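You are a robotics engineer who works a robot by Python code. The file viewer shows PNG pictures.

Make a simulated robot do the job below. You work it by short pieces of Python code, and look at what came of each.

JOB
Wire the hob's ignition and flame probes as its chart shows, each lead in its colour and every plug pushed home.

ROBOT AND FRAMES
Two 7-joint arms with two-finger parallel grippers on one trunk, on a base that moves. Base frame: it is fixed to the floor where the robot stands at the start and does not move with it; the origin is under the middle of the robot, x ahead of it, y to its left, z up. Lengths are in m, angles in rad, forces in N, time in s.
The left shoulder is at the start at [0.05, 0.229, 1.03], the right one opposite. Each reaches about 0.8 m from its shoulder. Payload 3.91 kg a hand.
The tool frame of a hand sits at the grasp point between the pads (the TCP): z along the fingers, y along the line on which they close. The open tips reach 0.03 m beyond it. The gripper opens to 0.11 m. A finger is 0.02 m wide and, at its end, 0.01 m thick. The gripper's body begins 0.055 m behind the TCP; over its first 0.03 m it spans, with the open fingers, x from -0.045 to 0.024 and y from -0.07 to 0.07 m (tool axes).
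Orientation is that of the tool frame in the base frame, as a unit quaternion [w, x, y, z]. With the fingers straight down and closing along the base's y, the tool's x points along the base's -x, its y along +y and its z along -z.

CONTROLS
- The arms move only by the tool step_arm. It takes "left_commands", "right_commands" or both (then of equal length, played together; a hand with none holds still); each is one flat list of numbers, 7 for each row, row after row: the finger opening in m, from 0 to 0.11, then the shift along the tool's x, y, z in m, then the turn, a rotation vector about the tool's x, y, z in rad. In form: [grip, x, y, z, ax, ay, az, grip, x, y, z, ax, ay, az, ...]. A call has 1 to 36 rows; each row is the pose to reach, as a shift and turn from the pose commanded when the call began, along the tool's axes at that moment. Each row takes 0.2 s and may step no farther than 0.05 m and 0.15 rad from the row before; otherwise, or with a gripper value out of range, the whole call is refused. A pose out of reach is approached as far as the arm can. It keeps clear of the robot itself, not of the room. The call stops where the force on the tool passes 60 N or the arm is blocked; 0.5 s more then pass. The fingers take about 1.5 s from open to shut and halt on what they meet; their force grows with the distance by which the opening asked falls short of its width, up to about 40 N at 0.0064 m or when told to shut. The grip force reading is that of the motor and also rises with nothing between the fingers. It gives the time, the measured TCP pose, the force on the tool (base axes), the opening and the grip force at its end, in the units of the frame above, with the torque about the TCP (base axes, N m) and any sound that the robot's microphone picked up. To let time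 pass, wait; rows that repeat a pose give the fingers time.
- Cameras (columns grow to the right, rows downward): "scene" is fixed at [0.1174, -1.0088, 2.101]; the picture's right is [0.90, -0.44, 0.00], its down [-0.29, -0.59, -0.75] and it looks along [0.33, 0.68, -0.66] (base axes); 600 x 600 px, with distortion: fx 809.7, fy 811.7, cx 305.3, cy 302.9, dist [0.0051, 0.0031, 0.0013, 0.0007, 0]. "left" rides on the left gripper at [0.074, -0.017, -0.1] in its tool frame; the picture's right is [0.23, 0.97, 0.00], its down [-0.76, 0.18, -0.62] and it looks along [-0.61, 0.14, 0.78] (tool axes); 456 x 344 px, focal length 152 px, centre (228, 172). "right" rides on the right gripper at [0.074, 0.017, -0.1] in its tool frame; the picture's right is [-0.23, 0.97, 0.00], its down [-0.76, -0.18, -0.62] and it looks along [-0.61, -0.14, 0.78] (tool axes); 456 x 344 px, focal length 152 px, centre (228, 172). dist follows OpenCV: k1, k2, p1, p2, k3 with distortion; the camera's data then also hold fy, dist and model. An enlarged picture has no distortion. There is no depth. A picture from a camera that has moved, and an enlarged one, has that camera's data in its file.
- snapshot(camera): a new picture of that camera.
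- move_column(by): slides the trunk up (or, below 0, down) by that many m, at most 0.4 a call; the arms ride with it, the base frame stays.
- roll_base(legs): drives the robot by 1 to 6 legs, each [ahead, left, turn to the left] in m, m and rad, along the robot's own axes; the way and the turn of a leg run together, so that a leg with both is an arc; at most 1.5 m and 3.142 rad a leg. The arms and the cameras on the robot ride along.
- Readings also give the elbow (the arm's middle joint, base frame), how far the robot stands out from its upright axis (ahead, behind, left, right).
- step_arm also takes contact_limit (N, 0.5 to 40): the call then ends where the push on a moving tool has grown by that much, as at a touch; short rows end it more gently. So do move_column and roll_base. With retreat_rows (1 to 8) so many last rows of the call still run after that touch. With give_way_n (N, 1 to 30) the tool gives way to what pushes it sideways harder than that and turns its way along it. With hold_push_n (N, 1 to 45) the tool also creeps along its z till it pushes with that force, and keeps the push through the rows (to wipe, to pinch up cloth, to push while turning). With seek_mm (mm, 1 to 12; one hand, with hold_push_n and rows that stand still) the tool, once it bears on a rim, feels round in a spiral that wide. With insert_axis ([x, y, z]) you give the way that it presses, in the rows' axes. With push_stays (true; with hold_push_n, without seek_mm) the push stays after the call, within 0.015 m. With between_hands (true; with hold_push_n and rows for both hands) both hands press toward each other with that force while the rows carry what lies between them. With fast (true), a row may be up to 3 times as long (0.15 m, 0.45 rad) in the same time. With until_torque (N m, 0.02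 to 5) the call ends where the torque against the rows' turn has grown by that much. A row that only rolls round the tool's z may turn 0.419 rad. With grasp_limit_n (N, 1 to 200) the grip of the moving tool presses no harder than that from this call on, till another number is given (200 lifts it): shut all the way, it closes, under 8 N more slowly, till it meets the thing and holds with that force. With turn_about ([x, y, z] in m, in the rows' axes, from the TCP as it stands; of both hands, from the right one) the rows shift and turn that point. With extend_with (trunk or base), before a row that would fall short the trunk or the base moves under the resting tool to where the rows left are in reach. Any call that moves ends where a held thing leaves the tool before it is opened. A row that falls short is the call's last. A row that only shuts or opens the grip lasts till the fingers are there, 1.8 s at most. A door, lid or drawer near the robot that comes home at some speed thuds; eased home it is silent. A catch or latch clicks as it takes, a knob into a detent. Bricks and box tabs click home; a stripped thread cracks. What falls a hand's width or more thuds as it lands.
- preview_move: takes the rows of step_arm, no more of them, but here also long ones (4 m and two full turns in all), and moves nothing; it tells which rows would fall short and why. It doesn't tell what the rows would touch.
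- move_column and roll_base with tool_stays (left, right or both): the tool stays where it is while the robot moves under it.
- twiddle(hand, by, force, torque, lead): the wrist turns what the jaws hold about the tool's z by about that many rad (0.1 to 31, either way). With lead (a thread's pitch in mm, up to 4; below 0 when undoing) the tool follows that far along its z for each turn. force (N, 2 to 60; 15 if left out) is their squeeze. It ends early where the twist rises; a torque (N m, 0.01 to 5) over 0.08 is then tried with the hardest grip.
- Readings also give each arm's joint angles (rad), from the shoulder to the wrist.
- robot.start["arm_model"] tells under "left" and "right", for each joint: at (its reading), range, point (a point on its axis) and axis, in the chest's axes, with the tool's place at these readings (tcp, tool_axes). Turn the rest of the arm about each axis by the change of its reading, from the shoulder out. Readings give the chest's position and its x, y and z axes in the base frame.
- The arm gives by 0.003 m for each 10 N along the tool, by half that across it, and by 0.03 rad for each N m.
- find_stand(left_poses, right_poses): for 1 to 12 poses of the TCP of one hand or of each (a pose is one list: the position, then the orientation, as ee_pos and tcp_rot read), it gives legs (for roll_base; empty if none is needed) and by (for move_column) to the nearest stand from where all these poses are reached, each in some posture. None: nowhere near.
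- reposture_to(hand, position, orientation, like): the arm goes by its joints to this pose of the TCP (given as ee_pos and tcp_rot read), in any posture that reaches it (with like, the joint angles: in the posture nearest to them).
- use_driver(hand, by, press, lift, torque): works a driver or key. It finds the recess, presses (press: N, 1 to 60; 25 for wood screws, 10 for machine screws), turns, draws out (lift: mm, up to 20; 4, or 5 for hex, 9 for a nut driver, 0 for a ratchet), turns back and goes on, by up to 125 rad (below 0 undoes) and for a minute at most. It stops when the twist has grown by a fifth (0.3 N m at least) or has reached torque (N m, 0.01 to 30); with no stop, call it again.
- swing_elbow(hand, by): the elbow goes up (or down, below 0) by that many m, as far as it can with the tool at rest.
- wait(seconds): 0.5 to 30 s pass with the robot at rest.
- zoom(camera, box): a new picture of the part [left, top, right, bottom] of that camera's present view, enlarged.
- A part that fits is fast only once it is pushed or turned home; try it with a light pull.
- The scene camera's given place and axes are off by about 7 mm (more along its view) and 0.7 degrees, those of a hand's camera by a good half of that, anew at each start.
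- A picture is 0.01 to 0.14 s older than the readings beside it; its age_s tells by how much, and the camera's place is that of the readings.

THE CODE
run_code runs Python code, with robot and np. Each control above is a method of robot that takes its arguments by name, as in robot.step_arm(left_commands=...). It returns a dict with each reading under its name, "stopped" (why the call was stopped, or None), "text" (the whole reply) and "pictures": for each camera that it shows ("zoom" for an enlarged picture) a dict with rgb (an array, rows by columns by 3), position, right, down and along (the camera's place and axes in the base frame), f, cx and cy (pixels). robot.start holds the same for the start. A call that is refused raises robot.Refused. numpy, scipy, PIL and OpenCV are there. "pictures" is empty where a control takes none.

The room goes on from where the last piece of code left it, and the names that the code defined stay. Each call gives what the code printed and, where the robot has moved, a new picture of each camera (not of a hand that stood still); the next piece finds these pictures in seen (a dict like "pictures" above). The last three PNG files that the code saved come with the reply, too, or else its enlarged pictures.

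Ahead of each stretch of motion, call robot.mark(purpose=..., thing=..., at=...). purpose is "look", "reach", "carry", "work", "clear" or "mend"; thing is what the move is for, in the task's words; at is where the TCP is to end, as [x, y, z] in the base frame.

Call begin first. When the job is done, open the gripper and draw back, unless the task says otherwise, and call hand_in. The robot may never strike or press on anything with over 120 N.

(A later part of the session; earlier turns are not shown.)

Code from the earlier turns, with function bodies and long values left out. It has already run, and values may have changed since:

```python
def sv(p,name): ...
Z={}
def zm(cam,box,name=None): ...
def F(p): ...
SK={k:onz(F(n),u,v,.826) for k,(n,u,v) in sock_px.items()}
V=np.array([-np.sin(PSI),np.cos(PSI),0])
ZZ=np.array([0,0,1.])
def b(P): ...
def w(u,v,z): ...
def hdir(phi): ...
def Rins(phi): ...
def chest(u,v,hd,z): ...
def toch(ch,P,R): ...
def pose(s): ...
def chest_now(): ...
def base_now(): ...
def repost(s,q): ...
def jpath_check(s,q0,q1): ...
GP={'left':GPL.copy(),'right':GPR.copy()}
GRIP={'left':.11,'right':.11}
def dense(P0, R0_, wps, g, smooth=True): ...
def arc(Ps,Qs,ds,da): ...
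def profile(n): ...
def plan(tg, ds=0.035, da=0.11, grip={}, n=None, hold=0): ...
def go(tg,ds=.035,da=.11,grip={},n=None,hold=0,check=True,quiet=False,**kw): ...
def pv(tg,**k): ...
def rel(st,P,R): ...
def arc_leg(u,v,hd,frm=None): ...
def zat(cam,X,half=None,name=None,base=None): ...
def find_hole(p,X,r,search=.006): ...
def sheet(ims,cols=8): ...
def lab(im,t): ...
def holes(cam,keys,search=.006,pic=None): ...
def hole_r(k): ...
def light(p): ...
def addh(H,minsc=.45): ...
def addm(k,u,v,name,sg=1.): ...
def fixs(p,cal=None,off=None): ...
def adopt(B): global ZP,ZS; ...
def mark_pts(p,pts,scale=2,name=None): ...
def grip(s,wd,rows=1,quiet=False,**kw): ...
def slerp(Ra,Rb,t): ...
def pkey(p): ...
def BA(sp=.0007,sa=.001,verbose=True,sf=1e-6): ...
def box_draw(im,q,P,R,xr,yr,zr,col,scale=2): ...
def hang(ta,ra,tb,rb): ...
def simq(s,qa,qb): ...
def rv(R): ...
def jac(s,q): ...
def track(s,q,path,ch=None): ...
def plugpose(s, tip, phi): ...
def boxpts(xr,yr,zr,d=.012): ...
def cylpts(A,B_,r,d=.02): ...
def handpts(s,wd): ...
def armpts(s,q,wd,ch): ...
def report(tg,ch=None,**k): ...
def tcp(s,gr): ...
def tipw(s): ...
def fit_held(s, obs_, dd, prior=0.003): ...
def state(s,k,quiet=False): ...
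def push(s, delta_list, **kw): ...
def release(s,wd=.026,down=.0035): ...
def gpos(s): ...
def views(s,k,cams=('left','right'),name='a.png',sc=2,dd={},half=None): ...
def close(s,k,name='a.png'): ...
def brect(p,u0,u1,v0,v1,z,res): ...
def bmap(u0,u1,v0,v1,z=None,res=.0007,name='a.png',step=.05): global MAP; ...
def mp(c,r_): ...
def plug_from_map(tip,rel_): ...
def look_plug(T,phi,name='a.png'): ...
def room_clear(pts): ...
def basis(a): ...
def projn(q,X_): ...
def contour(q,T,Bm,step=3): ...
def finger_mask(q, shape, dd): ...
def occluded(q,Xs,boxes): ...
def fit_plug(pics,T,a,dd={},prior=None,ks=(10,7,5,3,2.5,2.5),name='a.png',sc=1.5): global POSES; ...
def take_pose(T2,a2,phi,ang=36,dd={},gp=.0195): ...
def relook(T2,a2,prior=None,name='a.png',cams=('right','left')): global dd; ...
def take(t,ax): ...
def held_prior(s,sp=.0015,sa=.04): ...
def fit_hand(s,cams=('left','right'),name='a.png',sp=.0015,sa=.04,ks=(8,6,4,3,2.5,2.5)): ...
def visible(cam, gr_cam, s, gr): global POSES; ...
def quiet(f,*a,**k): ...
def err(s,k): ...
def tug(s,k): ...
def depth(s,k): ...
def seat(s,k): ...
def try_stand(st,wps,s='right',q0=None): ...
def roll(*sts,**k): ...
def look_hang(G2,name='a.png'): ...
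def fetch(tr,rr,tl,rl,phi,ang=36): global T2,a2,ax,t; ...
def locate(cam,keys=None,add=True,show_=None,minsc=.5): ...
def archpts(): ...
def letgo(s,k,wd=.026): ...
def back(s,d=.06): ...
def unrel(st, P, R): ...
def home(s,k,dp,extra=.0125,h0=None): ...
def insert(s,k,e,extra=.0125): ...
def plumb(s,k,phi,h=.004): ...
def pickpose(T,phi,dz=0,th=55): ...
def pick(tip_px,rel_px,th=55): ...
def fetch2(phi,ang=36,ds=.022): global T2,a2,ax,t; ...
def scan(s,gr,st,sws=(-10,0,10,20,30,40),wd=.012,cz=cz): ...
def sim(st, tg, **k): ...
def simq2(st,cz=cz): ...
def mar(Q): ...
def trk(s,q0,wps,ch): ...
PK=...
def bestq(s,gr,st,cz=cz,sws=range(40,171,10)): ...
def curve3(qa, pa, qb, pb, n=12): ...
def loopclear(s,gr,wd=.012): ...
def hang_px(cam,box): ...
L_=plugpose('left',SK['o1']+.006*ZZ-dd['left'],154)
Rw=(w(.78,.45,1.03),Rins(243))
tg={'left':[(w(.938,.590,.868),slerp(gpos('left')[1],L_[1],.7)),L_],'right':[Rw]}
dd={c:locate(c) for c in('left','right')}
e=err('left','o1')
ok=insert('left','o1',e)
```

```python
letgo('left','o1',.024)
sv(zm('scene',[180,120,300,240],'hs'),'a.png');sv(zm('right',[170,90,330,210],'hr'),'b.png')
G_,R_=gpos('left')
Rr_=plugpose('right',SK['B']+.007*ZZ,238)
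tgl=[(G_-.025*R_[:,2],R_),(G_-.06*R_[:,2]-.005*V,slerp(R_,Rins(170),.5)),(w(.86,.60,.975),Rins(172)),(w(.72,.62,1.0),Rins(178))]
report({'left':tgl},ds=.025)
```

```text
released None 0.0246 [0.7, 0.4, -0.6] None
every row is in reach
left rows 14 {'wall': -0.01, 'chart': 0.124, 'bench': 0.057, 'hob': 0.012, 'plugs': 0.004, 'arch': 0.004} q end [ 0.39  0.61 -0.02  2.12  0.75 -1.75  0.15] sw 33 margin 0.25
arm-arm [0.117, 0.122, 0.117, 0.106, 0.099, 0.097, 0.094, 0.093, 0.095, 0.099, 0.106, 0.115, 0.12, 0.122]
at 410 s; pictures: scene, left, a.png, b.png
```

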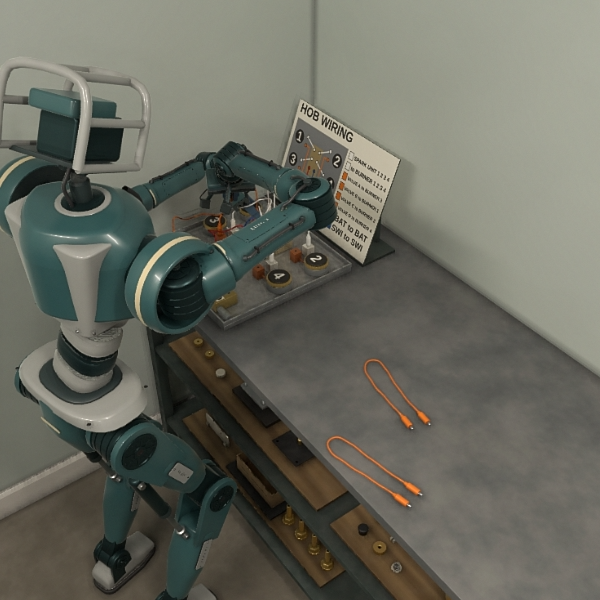

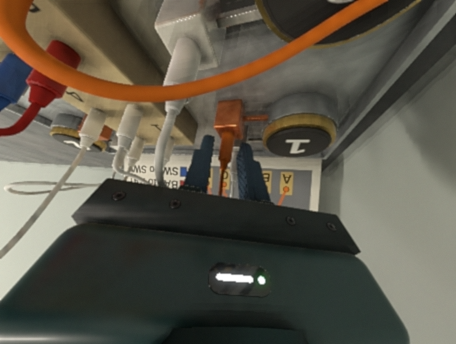

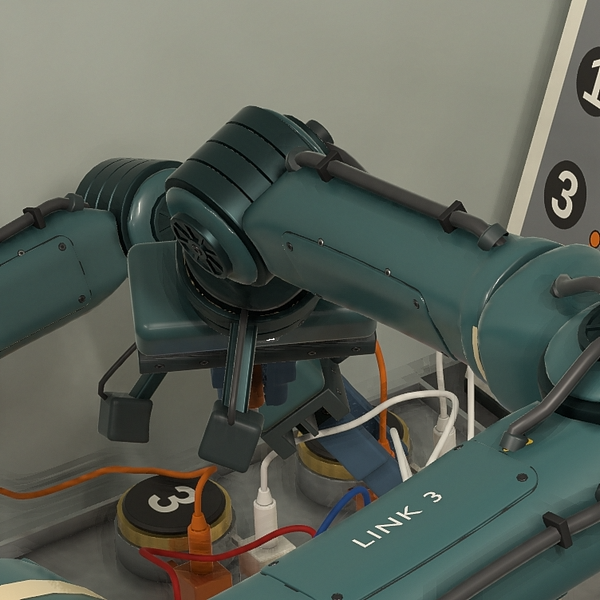

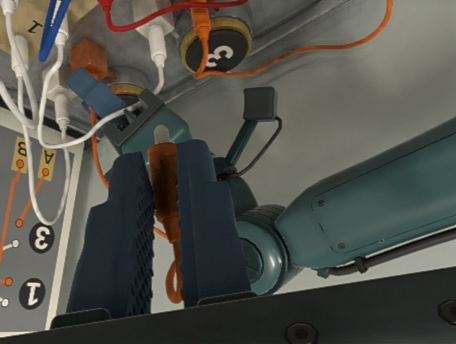

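```python
tgr=[(w(.72,.51,.97),Rins(238)),(Rr_[0]+.03*ZZ,Rr_[1]),Rr_]
for end in ([(w(.84,.595,1.06),Rins(174))],[(w(.86,.60,1.10),Rins(172))],[(w(.74,.59,.97),Rins(178)),(w(.63,.60,.92),Rins(180))]):
    print('----',b(end[-1][0]))
    tg={'left':tgl[:2]+[(w(.875,.595,.975),Rins(172))]+end,'right':tgr};report(tg,ds=.03)
```

```text
---- [0.84  0.595 1.06 ]
every row is in reach
left rows 10 {'wall': 0.019, 'chart': 0.126, 'bench': 0.059, 'hob': 0.013, 'plugs': 0.005, 'arch': 0.001} q end [ 0.86  0.43 -0.26  1.68  0.67 -1.77  0.06] sw 27 margin 0.24
right rows 10 {'wall': 0.162, 'chart': 0.341, 'bench': 0.066, 'hob': 0.021, 'plugs': 0.048, 'arch': 0.053} q end [ 1.42 -0.24 -1.96  1.32  0.92 -0.84  1.13] sw 101 margin 0.16
arm-arm [0.111, 0.105, 0.092, 0.073, 0.061, 0.062, 0.058, 0.076, 0.084, 0.09]
span [0.26, 0.24, 0.22, 0.2, 0.18, 0.18, 0.19, 0.21, 0.24, 0.25]
---- [0.86 0.6  1.1 ]
every row is in reach
left rows 11 {'wall': 0.02, 'chart': 0.126, 'bench': 0.059, 'hob': 0.013, 'plugs': 0.005, 'arch': 0.001} q end [ 1.    0.41 -0.27  1.55  0.7  -1.8   0.  ] sw 26 margin 0.21
right rows 11 {'wall': 0.162, 'chart': 0.34, 'bench': 0.066, 'hob': 0.021, 'plugs': 0.048, 'arch': 0.053} q end [ 1.42 -0.24 -1.96  1.32  0.92 -0.84  1.13] sw 101 margin 0.17
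arm-arm [0.112, 0.107, 0.093, 0.079, 0.067, 0.068, 0.066, 0.079, 0.078, 0.09, 0.096]
span [0.27, 0.24, 0.22, 0.2, 0.18, 0.18, 0.19, 0.22, 0.25, 0.28, 0.29]
---- [0.63 0.6  0.92]
every row is in reach
left rows 15 {'wall': 0.006, 'chart': 0.126, 'bench': 0.059, 'hob': 0.014, 'plugs': 0.005, 'arch': 0.0} q end [-0.16  0.63  0.14  2.38  0.66 -1.52  0.17] sw 40 margin 0.13
right rows 15 {'wall': 0.162, 'chart': 0.339, 'bench': 0.066, 'hob': 0.021, 'plugs': 0.048, 'arch': 0.053} q end [ 1.42 -0.24 -1.96  1.32  0.92 -0.84  1.13] sw 101 margin 0.17
arm-arm [0.114, 0.112, 0.097, 0.085, 0.081, 0.07, 0.057, 0.038, 0.02, 0.005, 0.008, 0.003, 0.009, 0.013, 0.013]
span [0.27, 0.24, 0.22, 0.2, 0.18, 0.16, 0.14, 0.12, 0.1, 0.08, 0.07, 0.07, 0.08, 0.09, 0.1]
at 410 s; pictures: scene
```

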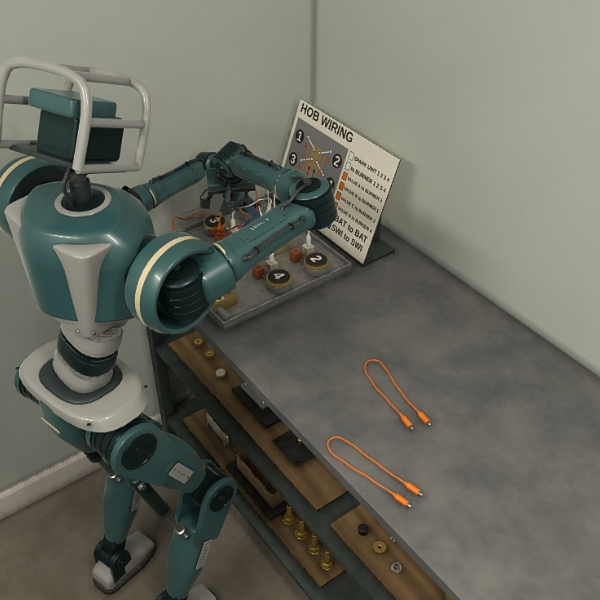

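```python
tg={'left':tgl[:2]}
r=go(tg,ds=.015,quiet=True);print(r['stopped'],r['left_contact_force'],r.get('heard'))
sv(zm('scene',[180,120,300,240],'hs'),'a.png');sv(zm('right',[150,70,330,210],'hr'),'b.png')
```

```text
None [1.0, -0.3, -0.5] None
at 411 s; pictures: scene, left, a.png, b.png
```

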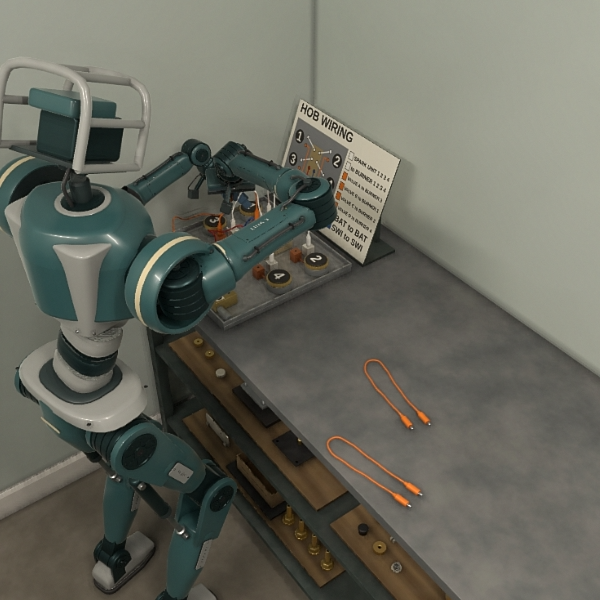

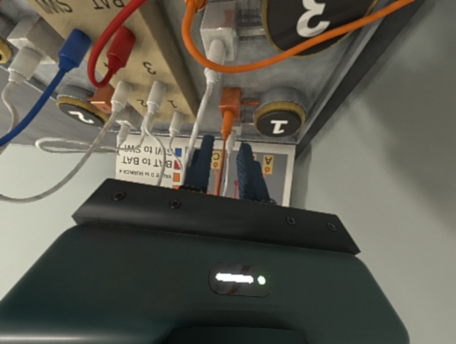

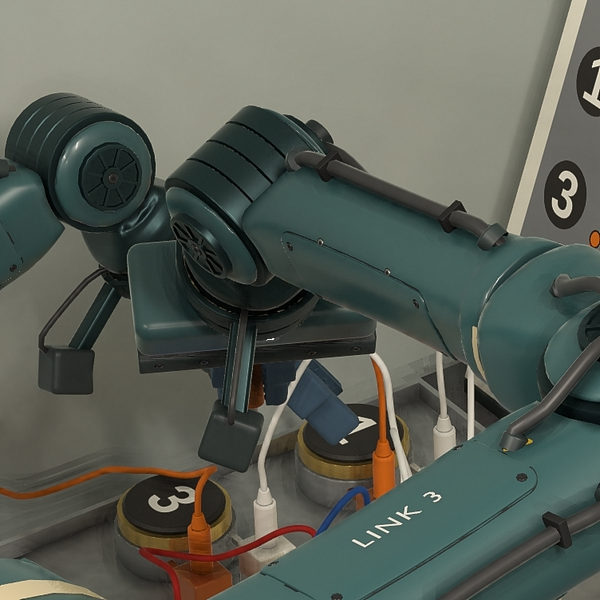

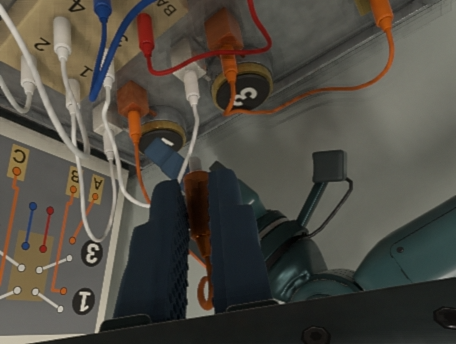

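```python
sv(zm('left',[130,60,290,215],'hl'),'a.png');sv(zm('right',[180,110,256,167],'hr'),'b.png');sv(zm('scene',[225,180,275,230],'hs'),'c.png');print(pose('left'),b(gpos('left')[0]))
```

```text
(array([0.7657, 0.7486, 0.9079]), array([[-0.808 ,  0.1251,  0.5757],
       [ 0.1005,  0.9921, -0.0747],
       [-0.5805, -0.0025, -0.8142]])) [0.904  0.5874 0.8916]
at 411 s; pictures: a.png, b.png, c.png
```

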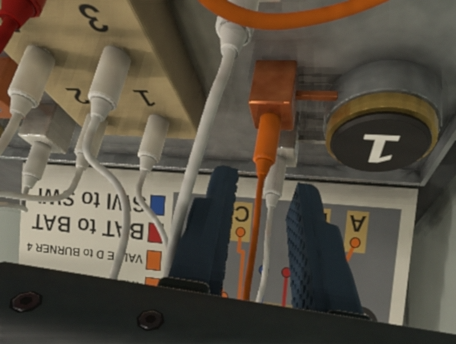

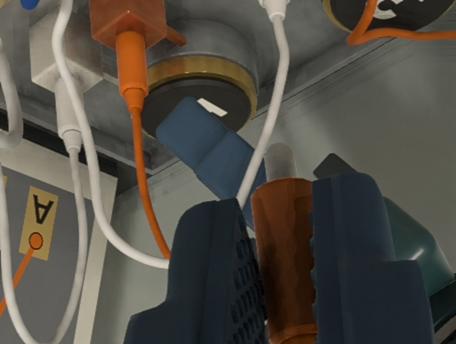

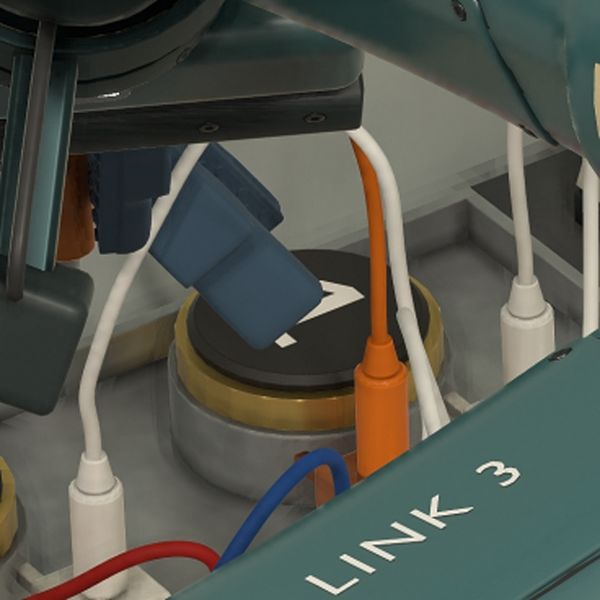

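```python
tg={'left':[(w(.865,.598,.96),Rins(172)),(w(.86,.60,1.10),Rins(173))]};report(tg,ds=.03)
r=go(tg,ds=.03,quiet=True);print(r['stopped'],r['left_contact_force'],r.get('heard'))
sv(zm('scene',[170,110,300,250],'hs'),'a.png');sv(zm('right',[150,70,330,210],'hr'),'b.png')
```

```text
every row is in reach
left rows 9 {'wall': 0.022, 'chart': 0.177, 'bench': 0.107, 'hob': 0.062, 'plugs': 0.04, 'arch': 0.006} q end [ 1.    0.4  -0.27  1.56  0.69 -1.81  0.02] sw 26 margin 0.20
arm-arm [0.108, 0.1, 0.094, 0.093, 0.097, 0.109, 0.112, 0.115, 0.117]
None [-0.8, -0.5, 0.3] None
at 414 s; pictures: scene, left, a.png, b.png
```

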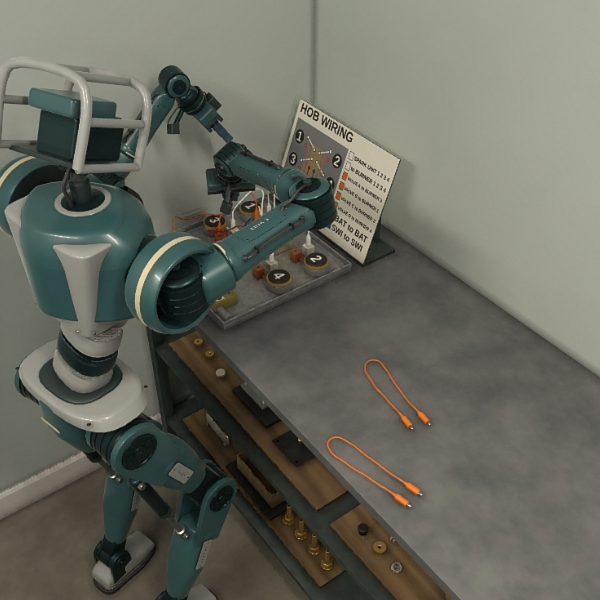

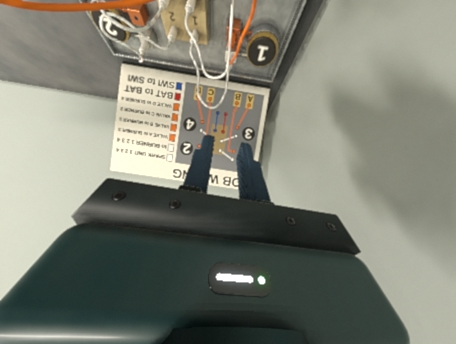

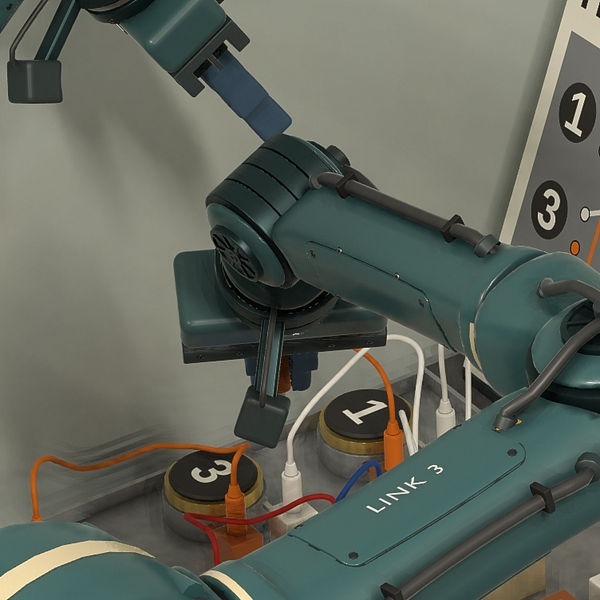

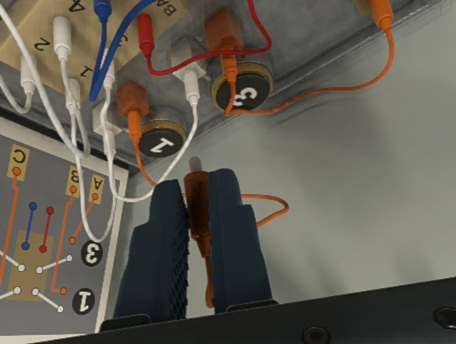

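```python
Rr_=plugpose('right',SK['B']+.007*ZZ,238)
tg={'right':[(w(.715,.51,.96),Rins(238)),(Rr_[0]+.03*ZZ,Rr_[1]),Rr_]};report(tg,ds=.03)
robot.mark(purpose='carry',thing='orange plug to valve B',at=tcp('right',Rr_))
r=go(tg,ds=.03)
dd={c:locate(c) for c in('left','right')};fit_hand('right',sp=.002,ks=(12,8,6,4,3,2.5));e=err('right','B')
```

```text
every row is in reach
right rows 10 {'wall': 0.162, 'chart': 0.341, 'bench': 0.066, 'hob': 0.021, 'plugs': 0.048, 'arch': 0.053} q end [ 1.42 -0.24 -1.96  1.32  0.92 -0.84  1.13] sw 101 margin 0.17
arm-arm [0.115, 0.115, 0.112, 0.107, 0.1, 0.09, 0.085, 0.084, 0.089, 0.093]
stopped: None t 416.1
left tcp_b [0.8505 0.6009 1.1168] F [-0.1, 0.1, -0.1] w 0.0246 g 0.1 q [ 1.    0.4  -0.28  1.55  0.68 -1.8   0.02] sw 26 elb [0.53  0.633 1.06 ]
right tcp_b [0.6852 0.5391 0.8761] F [0.1, -0.6, -0.2] w 0.0107 g 39.5 q [ 1.4  -0.23 -1.94  1.31  0.91 -0.84  1.11] sw 100 elb [0.677 0.17  1.14 ]
base [ 0.313  0.227 12.985] chest z 1.1962 out [0.639, 0.295, 0.409, 0.295]
left located by [('o2', 0.2)] shift mm [ 0.74 -0.47  1.33]
right located by [('B', 0.1)] shift mm [-0.19 -0.19 -0.48]
plug tip [0.697  0.5586 0.8315] axis [-0.012 -0.009 -1.   ] inliers 74/76 sd [0.43 0.8  0.5 ] [1.7 0.3]
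right held tip [ 7.5  0.1 50.7] was [ 8.6  0.  49.5] angle 35.8 was 35.1 ay -0.000
right B tip-socket mm [-0.21  2.67  6.75]
at 416 s; pictures: scene, right, a.png
```

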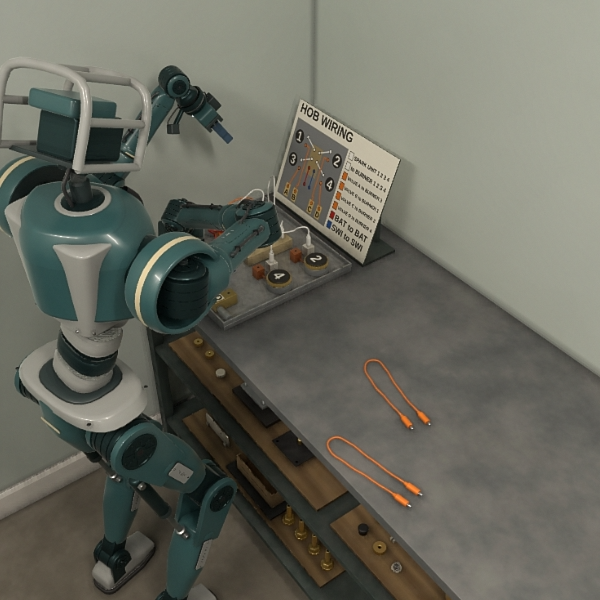

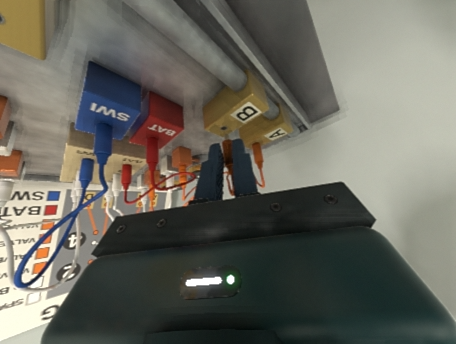

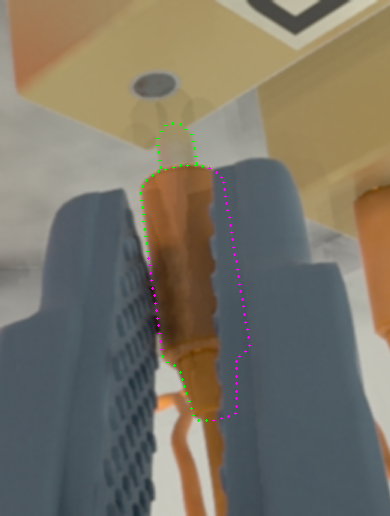

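```python
ok=seat('right','B');close('right','B')
```

```text
right B tip-socket mm [-0.21  2.66  6.75]
right B tip-socket mm [ 0.65 -1.92  3.22]
right B tip-socket mm [-0.78  1.52  2.1 ]
stopped: stopped in row 7 (right hand): the force on the tool changed by as much as was asked; the commanded pose now lies on the row's line, as far along as the tool got | F [-0.5  0.2  0.7] T [0.05, -0.01, -0.01] w 0.0107 {}
depth mm 4.9 [ 1.4 -0.2 -4.9] None
stopped: None | F [-0.7 -2.3 23.6] T [0.37, -0.19, 0.0] w 0.0107 {'heard': 'snap'}
depth mm 10.1 [  0.    0.6 -10.1] snap
stopped: None | F [ 0.7  3.5 -4.8] T [0.11, -0.01, 0.04] w 0.0107 {}
pull -4.8 N: depth mm 10.4 None
HOLDS
at 423 s; pictures: scene, right, a.png
```

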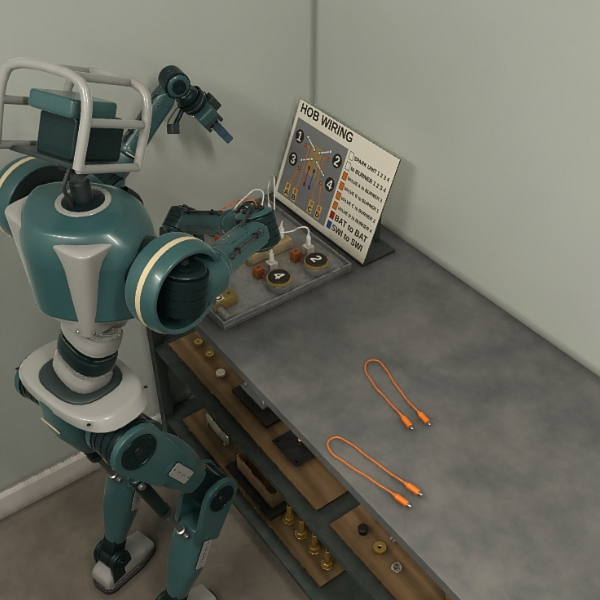

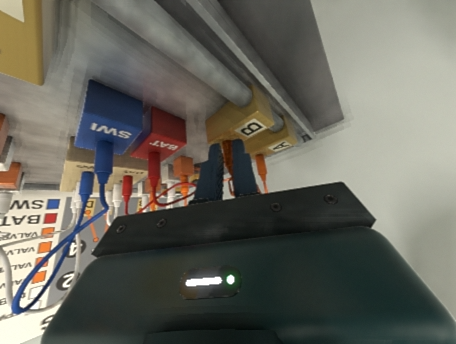

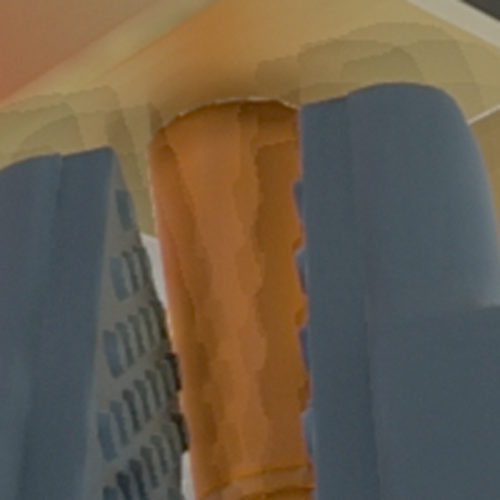

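```python
letgo('right','B',.026);back('right',.06)
sv(zm('right',[140,70,330,210],'hr'),'a.png');sv(zm('left',[80,0,330,150],'hl'),'b.png');sv(zm('scene',[160,150,320,310],'hs'),'c.png')
```

```text
released None 0.0258 [0.1, 0.5, -0.1] None
back None [-1.3, 0.2, -0.1] None
at 425 s; pictures: scene, right, a.png, b.png, c.png
```

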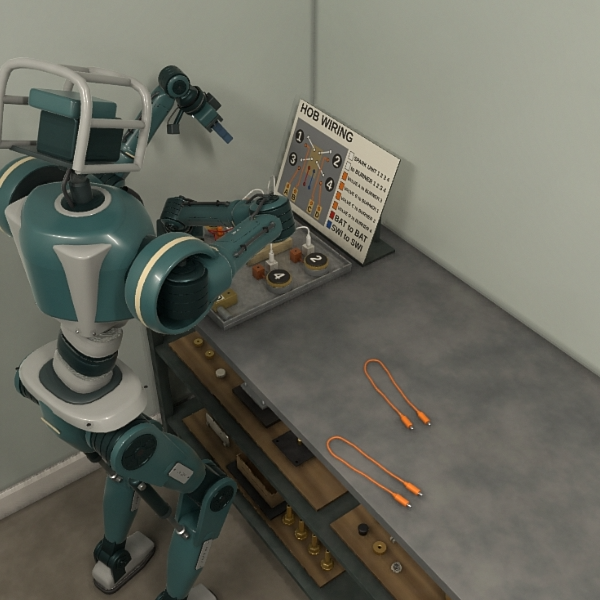

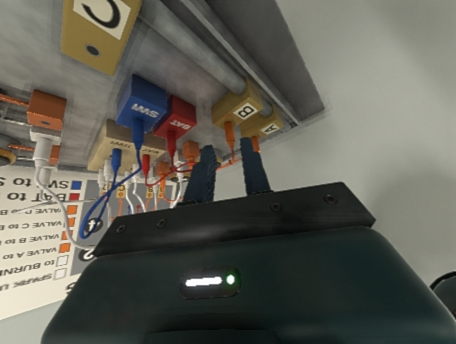

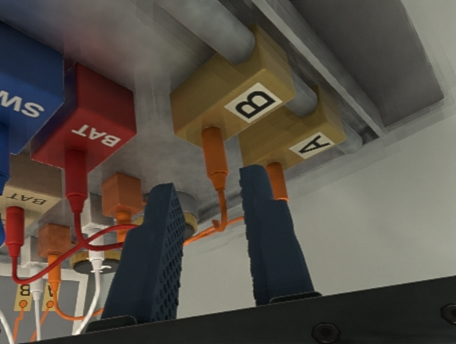

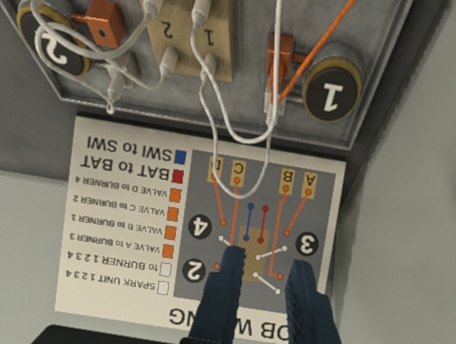

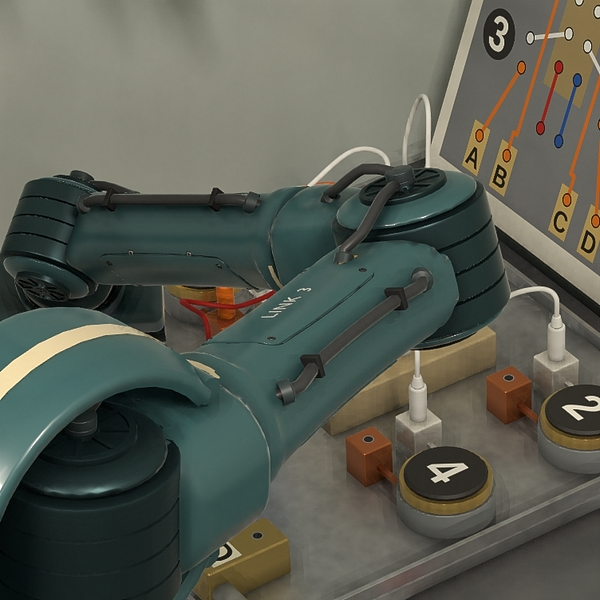

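```python
cz=chest_now()[0][2]
for st in (tuple(base_now()),(.312,.2,18),(.312,.17,12),(.312,.17,20)):
    ch=chest(*st,cz);print(np.round(st,3),{k:bestq('right',pickpose(*v),st) for k,v in PK.items() if k!='Y'})
    for k,ph_ in(('o2',250),('o2',268),('o4',265)):
        gr=plugpose('right',SK[k]-.02*ZZ,ph_);Pc,Rc=toch(ch,gr[0]-gr[1]@GP['right'],gr[1]);Wd=np.linalg.norm(Pc-.19*Rc[:,2]-np.array([.05,-.229,0]))
        print('   ',k,ph_,'wrist dist %.3f'%Wd,bestq('right',gr,st,sws=(80,90,100,110)))
    for k in 'CD': scan('left',plugpose('left',SK[k],180),st,sws=(10,20,30,40))
```

```text
[ 0.313  0.227 12.985] {'O3': (0.36, 120, -1.65), 'O3b': (0.41, 120, -1.59), 'O4': (0.6, 130, -1.4)}
    o2 250 wrist dist 0.571 (0.58, 90, -0.68)
    o2 268 wrist dist 0.603 (0.43, 100, -0.87)
    o4 265 wrist dist 0.498 (0.77, 80, -0.78)
(np.float64(0.3130701191236142), np.float64(0.227230280798854), np.float64(12.985044277442245)) 10: wall 0.156 m 0.34 | 20: wall 0.109 m 0.34 | 30: wall 0.067 m 0.34 | 40: wall 0.033 m 0.34
(np.float64(0.3130701191236142), np.float64(0.227230280798854), np.float64(12.985044277442245)) 10: wall 0.162 m 0.40 | 20: wall 0.122 m 0.40 | 30: wall 0.088 m 0.40 | 40: wall 0.060 m 0.40
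[ 0.312  0.2   18.   ] {'O3': (0.33, 120, -1.68), 'O3b': (0.38, 120, -1.63), 'O4': (0.11, 130, -1.46)}
    o2 250 wrist dist 0.565 (0.65, 90, -0.66)
    o2 268 wrist dist 0.596 (0.53, 100, -0.81)
    o4 265 wrist dist 0.494 (0.81, 90, -0.66)
(0.312, 0.2, 18) 10: wall 0.189 m 0.40 | 20: wall 0.140 m 0.40 | 30: wall 0.096 m 0.40 | 40: wall 0.058 m 0.40
(0.312, 0.2, 18) 10: wall 0.192 m 0.44 | 20: wall 0.150 m 0.44 | 30: wall 0.112 m 0.44 | 40: wall 0.080 m 0.44
[ 0.312  0.17  12.   ] {'O3': (0.31, 120, -1.69), 'O3b': (0.36, 120, -1.65), 'O4': (0.42, 120, -1.59)}
    o2 250 wrist dist 0.603 (0.28, 100, -0.67)
    o2 268 wrist dist 0.633 None
    o4 265 wrist dist 0.533 (0.56, 80, -0.76)
(0.312, 0.17, 12) 10: wall 0.217 m 0.32 | 20: wall 0.166 m 0.32 | 30: wall 0.119 m 0.32 | 40: wall 0.079 m 0.32
(0.312, 0.17, 12) 10: wall 0.212 m 0.33 | 20: wall 0.166 m 0.33 | 30: wall 0.125 m 0.33 | 40: wall 0.091 m 0.33
[ 0.312  0.17  20.   ] {'O3': (0.31, 120, -1.7), 'O3b': (0.35, 120, -1.66), 'O4': None}
    o2 250 wrist dist 0.572 (0.6, 90, -0.66)
    o2 268 wrist dist 0.602 (0.46, 100, -0.82)
    o4 265 wrist dist 0.503 (0.77, 80, -0.76)
(0.312, 0.17, 20) 10: wall 0.220 m 0.42 | 20: wall 0.170 m 0.42 | 30: wall 0.124 m 0.42 | 40: wall 0.086 m 0.42
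(0.312, 0.17, 20) 10: wall 0.222 m 0.44 | 20: wall 0.176 m 0.44 | 30: wall 0.135 m 0.44 | 40: wall 0.102 m 0.44
at 425 s; pictures: none, as the robot has not moved
```

```python
T,phi=PK['O3'];Gp,Rp=pickpose(T,phi,.025)
G_,R_=gpos('right');print(b(G_))
tg={'right':[(w(.67,.49,.95),R_),(w(.69,.33,.975),slerp(R_,Rp,.25)),(w(.76,.03,.97),slerp(R_,Rp,.75)),(Gp+.06*ZZ,Rp),(Gp,Rp)],'left':[(w(.78,.53,1.09),Rins(171)),(w(.70,.40,1.0),Rins(165)),(w(.675,.27,.925),Rins(160))]}
report(tg,ds=.047,da=.14,grip={'right':.026,'left':.04})
```

```text
[0.6777 0.5234 0.8903]
every row is in reach
left rows 20 {'wall': 0.022, 'chart': 0.296, 'bench': 0.131, 'hob': 0.085, 'plugs': 0.136, 'arch': 0.105} q end [ 0.41  0.12 -0.97  2.21  0.15 -1.78  0.54] sw 25 margin 0.01
right rows 20 {'wall': 0.198, 'chart': 0.383, 'bench': 0.026, 'hob': 0.066, 'plugs': 0.057, 'arch': 0.071} q end [ 1.56  0.82 -2.49  1.44  1.22 -1.52 -0.37] sw 135 margin 0.07
arm-arm [0.099, 0.096, 0.117, 0.127, 0.13, 0.133, 0.144, 0.157, 0.165, 0.17, 0.179, 0.193, 0.206, 0.218, 0.232, 0.247, 0.261, 0.251, 0.239, 0.234]
span [0.28, 0.25, 0.23, 0.23, 0.23, 0.24, 0.25, 0.27, 0.29, 0.32, 0.34, 0.37, 0.4, 0.42, 0.45, 0.47, 0.49, 0.51, 0.5, 0.5]
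at 425 s; pictures: scene
```

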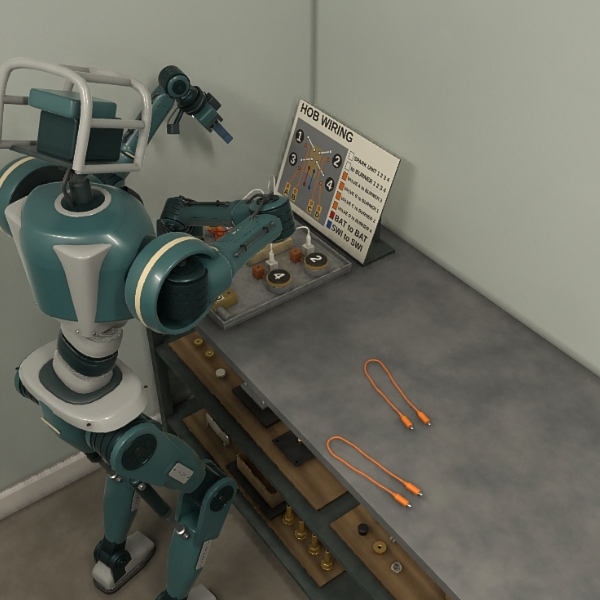

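```python
tg['left']=[(w(.80,.52,1.055),Rins(171)),(w(.725,.39,.985),Rins(165)),(w(.675,.27,.925),Rins(160))]
report(tg,ds=.047,da=.14,grip={'right':.026,'left':.04})
robot.mark(purpose='reach',thing='orange lead (valve C to burner 2)',at=tcp('right',(Gp,Rp)))
r=go(tg,ds=.047,da=.14,grip={'right':.026,'left':.04})
look_plug(T,phi)
zm('scene',[160,155,345,335],'hob0');sv(Z['hob0'],'b.png')
```

```text
every row is in reach
left rows 20 {'wall': 0.023, 'chart': 0.292, 'bench': 0.131, 'hob': 0.085, 'plugs': 0.12, 'arch': 0.077} q end [ 0.4   0.12 -0.96  2.21  0.14 -1.78  0.52] sw 24 margin 0.12
right rows 20 {'wall': 0.198, 'chart': 0.383, 'bench': 0.026, 'hob': 0.066, 'plugs': 0.057, 'arch': 0.071} q end [ 1.56  0.82 -2.49  1.44  1.22 -1.52 -0.37] sw 135 margin 0.07
arm-arm [0.098, 0.094, 0.111, 0.116, 0.126, 0.13, 0.138, 0.15, 0.163, 0.166, 0.173, 0.183, 0.194, 0.205, 0.22, 0.238, 0.255, 0.253, 0.24, 0.234]
span [0.28, 0.25, 0.23, 0.22, 0.22, 0.23, 0.24, 0.26, 0.28, 0.31, 0.33, 0.36, 0.39, 0.41, 0.44, 0.46, 0.49, 0.51, 0.5, 0.5]
stopped: None t 429.6
left tcp_b [0.6652 0.274  0.9402] F [-0.2, 0.0, -0.4] w 0.0397 g 0.1 q [ 0.49  0.17 -1.03  2.21  0.21 -1.76  0.62] sw 30 elb [0.452 0.533 0.926]
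right tcp_b [ 0.7942 -0.1846  0.8304] F [-0.5, 1.1, 0.9] w 0.0258 g 0.1 q [ 1.43  0.91 -2.24  1.45  1.08 -1.65 -0.42] sw 124 elb [ 0.659 -0.167  1.153]
base [ 0.313  0.227 12.985] chest z 1.1942 out [0.494, 0.295, 0.337, 0.547]
at 430 s; pictures: scene, right, left, a.png, b.png
```

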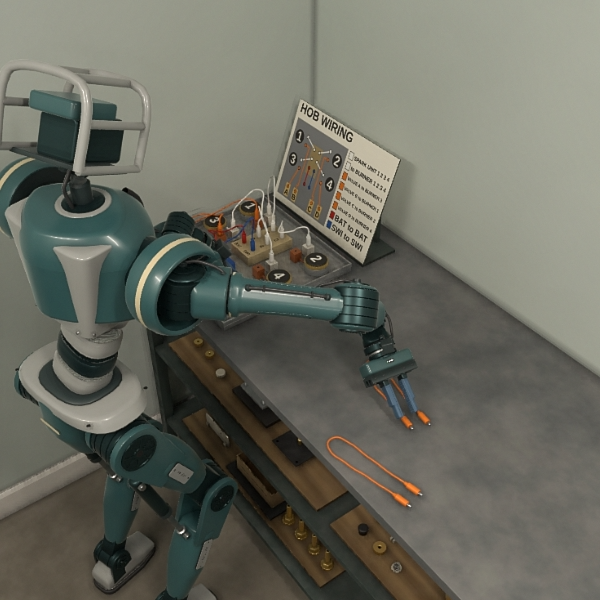

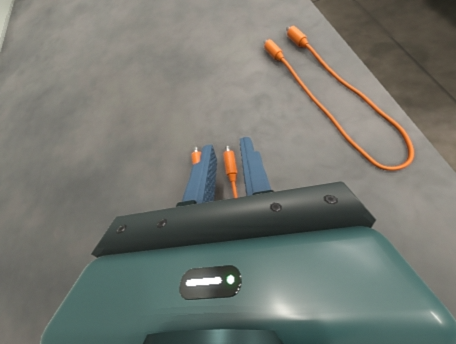

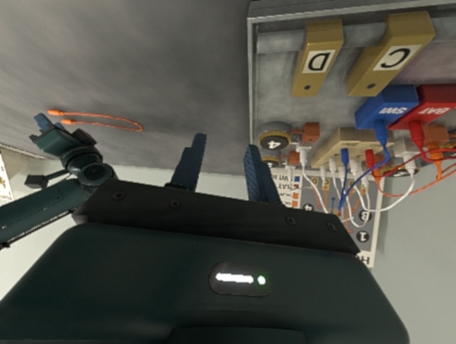

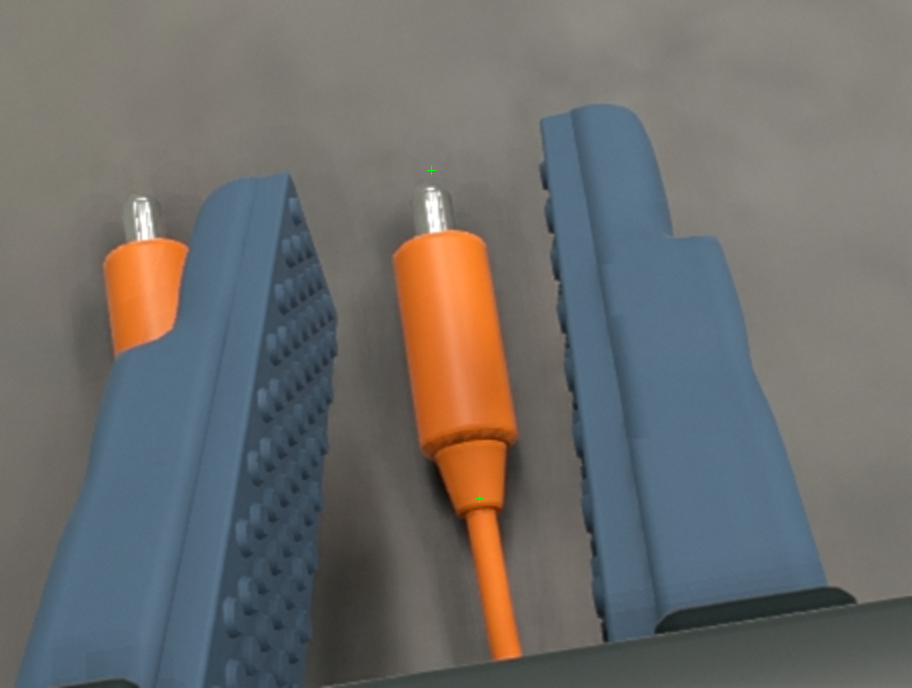

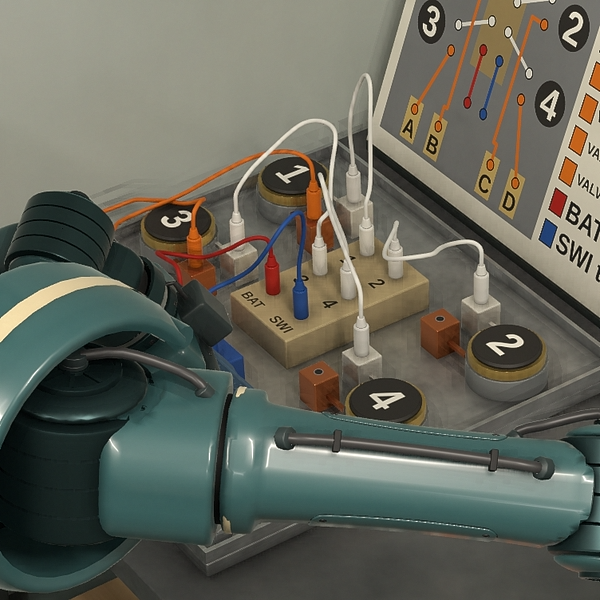

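```python
GRIP['right']=.026
G,R,a=pick((431,186),(482,510),55)
G0,R0g=gpos('right');Rb=Rins(264);Rt=slerp(R0g,Rb,.88)
wpR=[(G0+.03*ZZ,R0g),(w(.79,-.12,.93),slerp(R0g,Rt,.3)),(w(.775,.06,1.07),slerp(R0g,Rt,.75)),(w(.76,.195,1.135),Rt)]
tg={'right':wpR+[(w(.76,.195,1.235),Rt)]};report(tg,ds=.035,da=.11)
```

```text
tip [ 0.7906 -0.2269  0.7874] L 0.0447 phi 261.0
down: None
width 0.0108 grip 39.5 F [-0.6, 0.6, -0.1]
C1 z 0.7799
{'tip': array([0.0107, 0.    , 0.0461]), 'ax': array([0.5786, 0.    , 0.8156])}
every row is in reach
right rows 20 {'wall': 0.528, 'chart': 9.0, 'bench': 0.012, 'hob': 9.0, 'plugs': 0.344, 'arch': 0.313} q end [ 2.07  0.83 -1.45  1.75  2.11 -1.56 -0.18] sw 86 margin 0.25
arm-arm [0.235, 0.236, 0.237, 0.239, 0.24, 0.241, 0.241, 0.241, 0.241, 0.237, 0.231, 0.216, 0.197, 0.177, 0.162, 0.152, 0.167, 0.18, 0.192, 0.198]
at 432 s; pictures: scene, right, a.png
```

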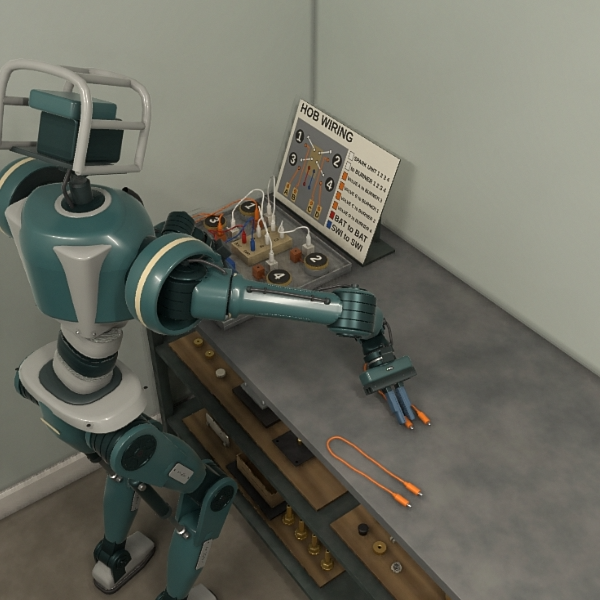

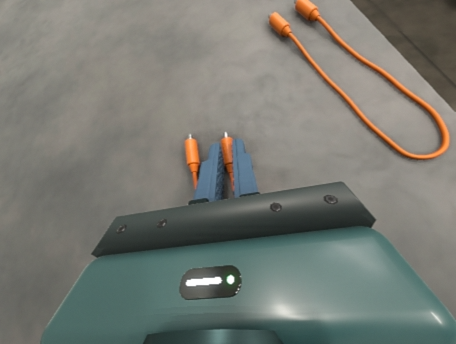

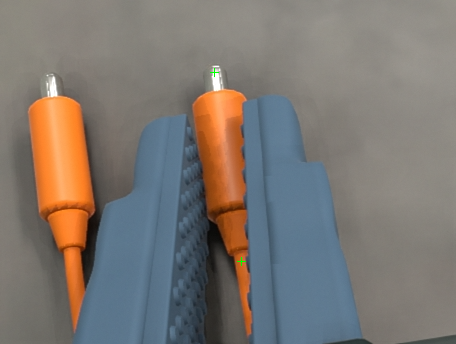

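```python
robot.mark(purpose='carry',thing='orange lead (valve C to burner 2)',at=tcp('right',(w(.76,.195,1.23),Rt)))
r=go({'right':wpR},ds=.035,da=.11,quiet=True);print(r['stopped'])
r=go({'right':[(w(.76,.195,1.23),Rt)]},ds=.012,quiet=True);print(r['stopped'])
```

```text
None
None
at 438 s; pictures: scene, right
```

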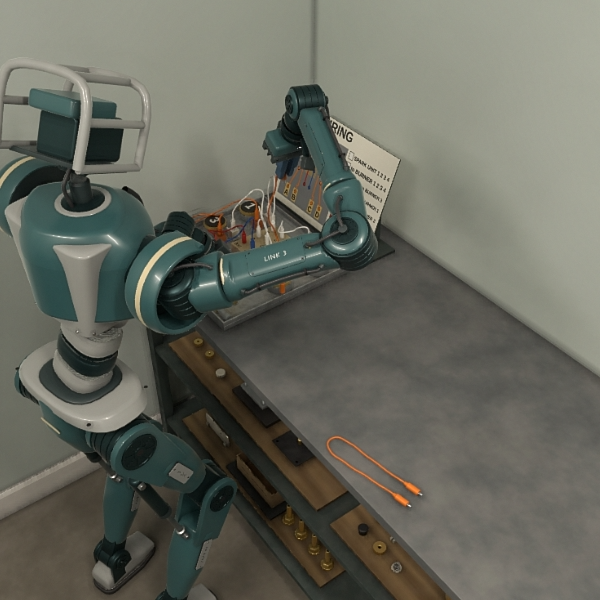

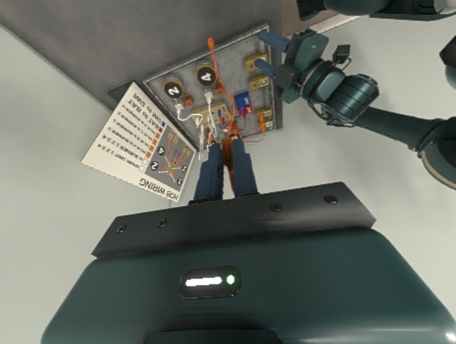

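```python
print([hang_px('right',(160,0,262,90)) for i in range(8)])
look_hang(w(.77,.225,.88))
```

```text
[(np.float64(213.1), np.float64(50.1), 34), (np.float64(213.2), np.float64(51.0), 36), (np.float64(214.5), np.float64(59.3), 47), (np.float64(214.5), np.float64(59.3), 47), (np.float64(214.0), np.float64(56.9), 43), (np.float64(213.8), np.float64(54.6), 40), (np.float64(213.8), np.float64(54.6), 40), (np.float64(213.8), np.float64(54.6), 40)]
at 440 s; pictures: a.png
```

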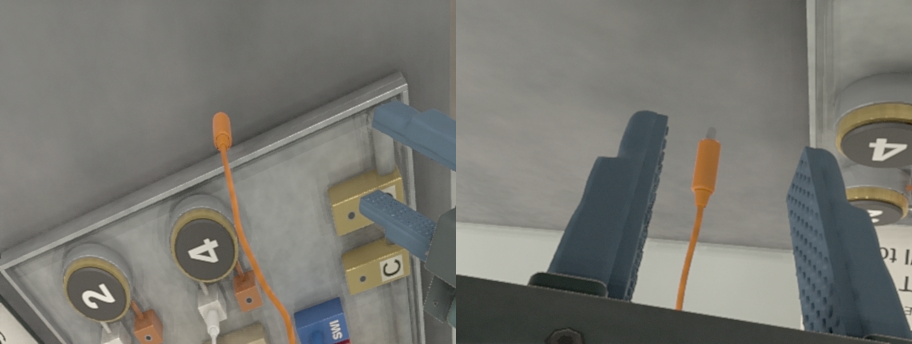

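```python
T2,a2=hang((F('dr'),220,114),(F('dr'),223,152),(F('dl'),712-456,127),(F('dl'),701-456,207))
T2,a2,t,ax=relook(T2,a2,name='b.png');print(b(T2),b(a2))
G2,RL=take_pose(T2,a2,160,36,dd)
report({'left':[(G2+.03*hdir(160),RL),(G2,RL)]},ds=.022)
fetch2(160)
```

```text
tip [0.778  0.2329 0.8484] [0.0006 0.0006] relief [0.7788 0.235  0.8955] [0.0007 0.0007] L 0.0472 axis [-0.0177 -0.0459 -0.9988]
left located by [('C', 0.3), ('D', 0.7), ('o4', 0.6)] shift mm [ 0.65 -0.78  0.62]
right located by [('C', 0.7), ('D', 0.5), ('o2', 0.4), ('o4', 0.2)] shift mm [ 0.37 -0.    0.93]
plug tip [0.7779 0.2332 0.8506] axis [-0.01  -0.012 -1.   ] inliers 116/154 sd [0.29 0.25 0.24] [0.6 0.6]
in left hand: tip [-47.5  -0.4 143.4] angle 35.2 ay -0.017 grip pt [-64.2   0.1 119.7]
[0.7779 0.2332 0.8506] [-0.0096 -0.0123 -0.9999]
every row is in reach
left rows 8 {'wall': 0.119, 'chart': 0.297, 'bench': 0.084, 'hob': 0.054, 'plugs': 0.14, 'arch': 0.14} q end [ 0.59  0.04 -1.    1.74  0.24 -1.45  0.54] sw 31 margin 0.27
arm-arm [0.191, 0.185, 0.18, 0.177, 0.173, 0.167, 0.161, 0.158]
left located by [('o2', 0.4), ('o4', 0.3)] shift mm [ 0.44 -0.57  0.86]
right located by [('o2', 0.4), ('o4', 0.3)] shift mm [0.5  0.23 0.51]
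plug tip [0.7767 0.2313 0.8495] axis [-0.008 -0.013 -1.   ] inliers 145/214 sd [0.38 0.16 0.15] [0.4 0.7]
in left hand: tip [18.6 -2.  43.5] angle 35.6 ay -0.007 grip pt [ 1.7 -1.7 19.9]
width 0.0106 39.8
at 443 s; pictures: scene, left, b.png, a.png
```

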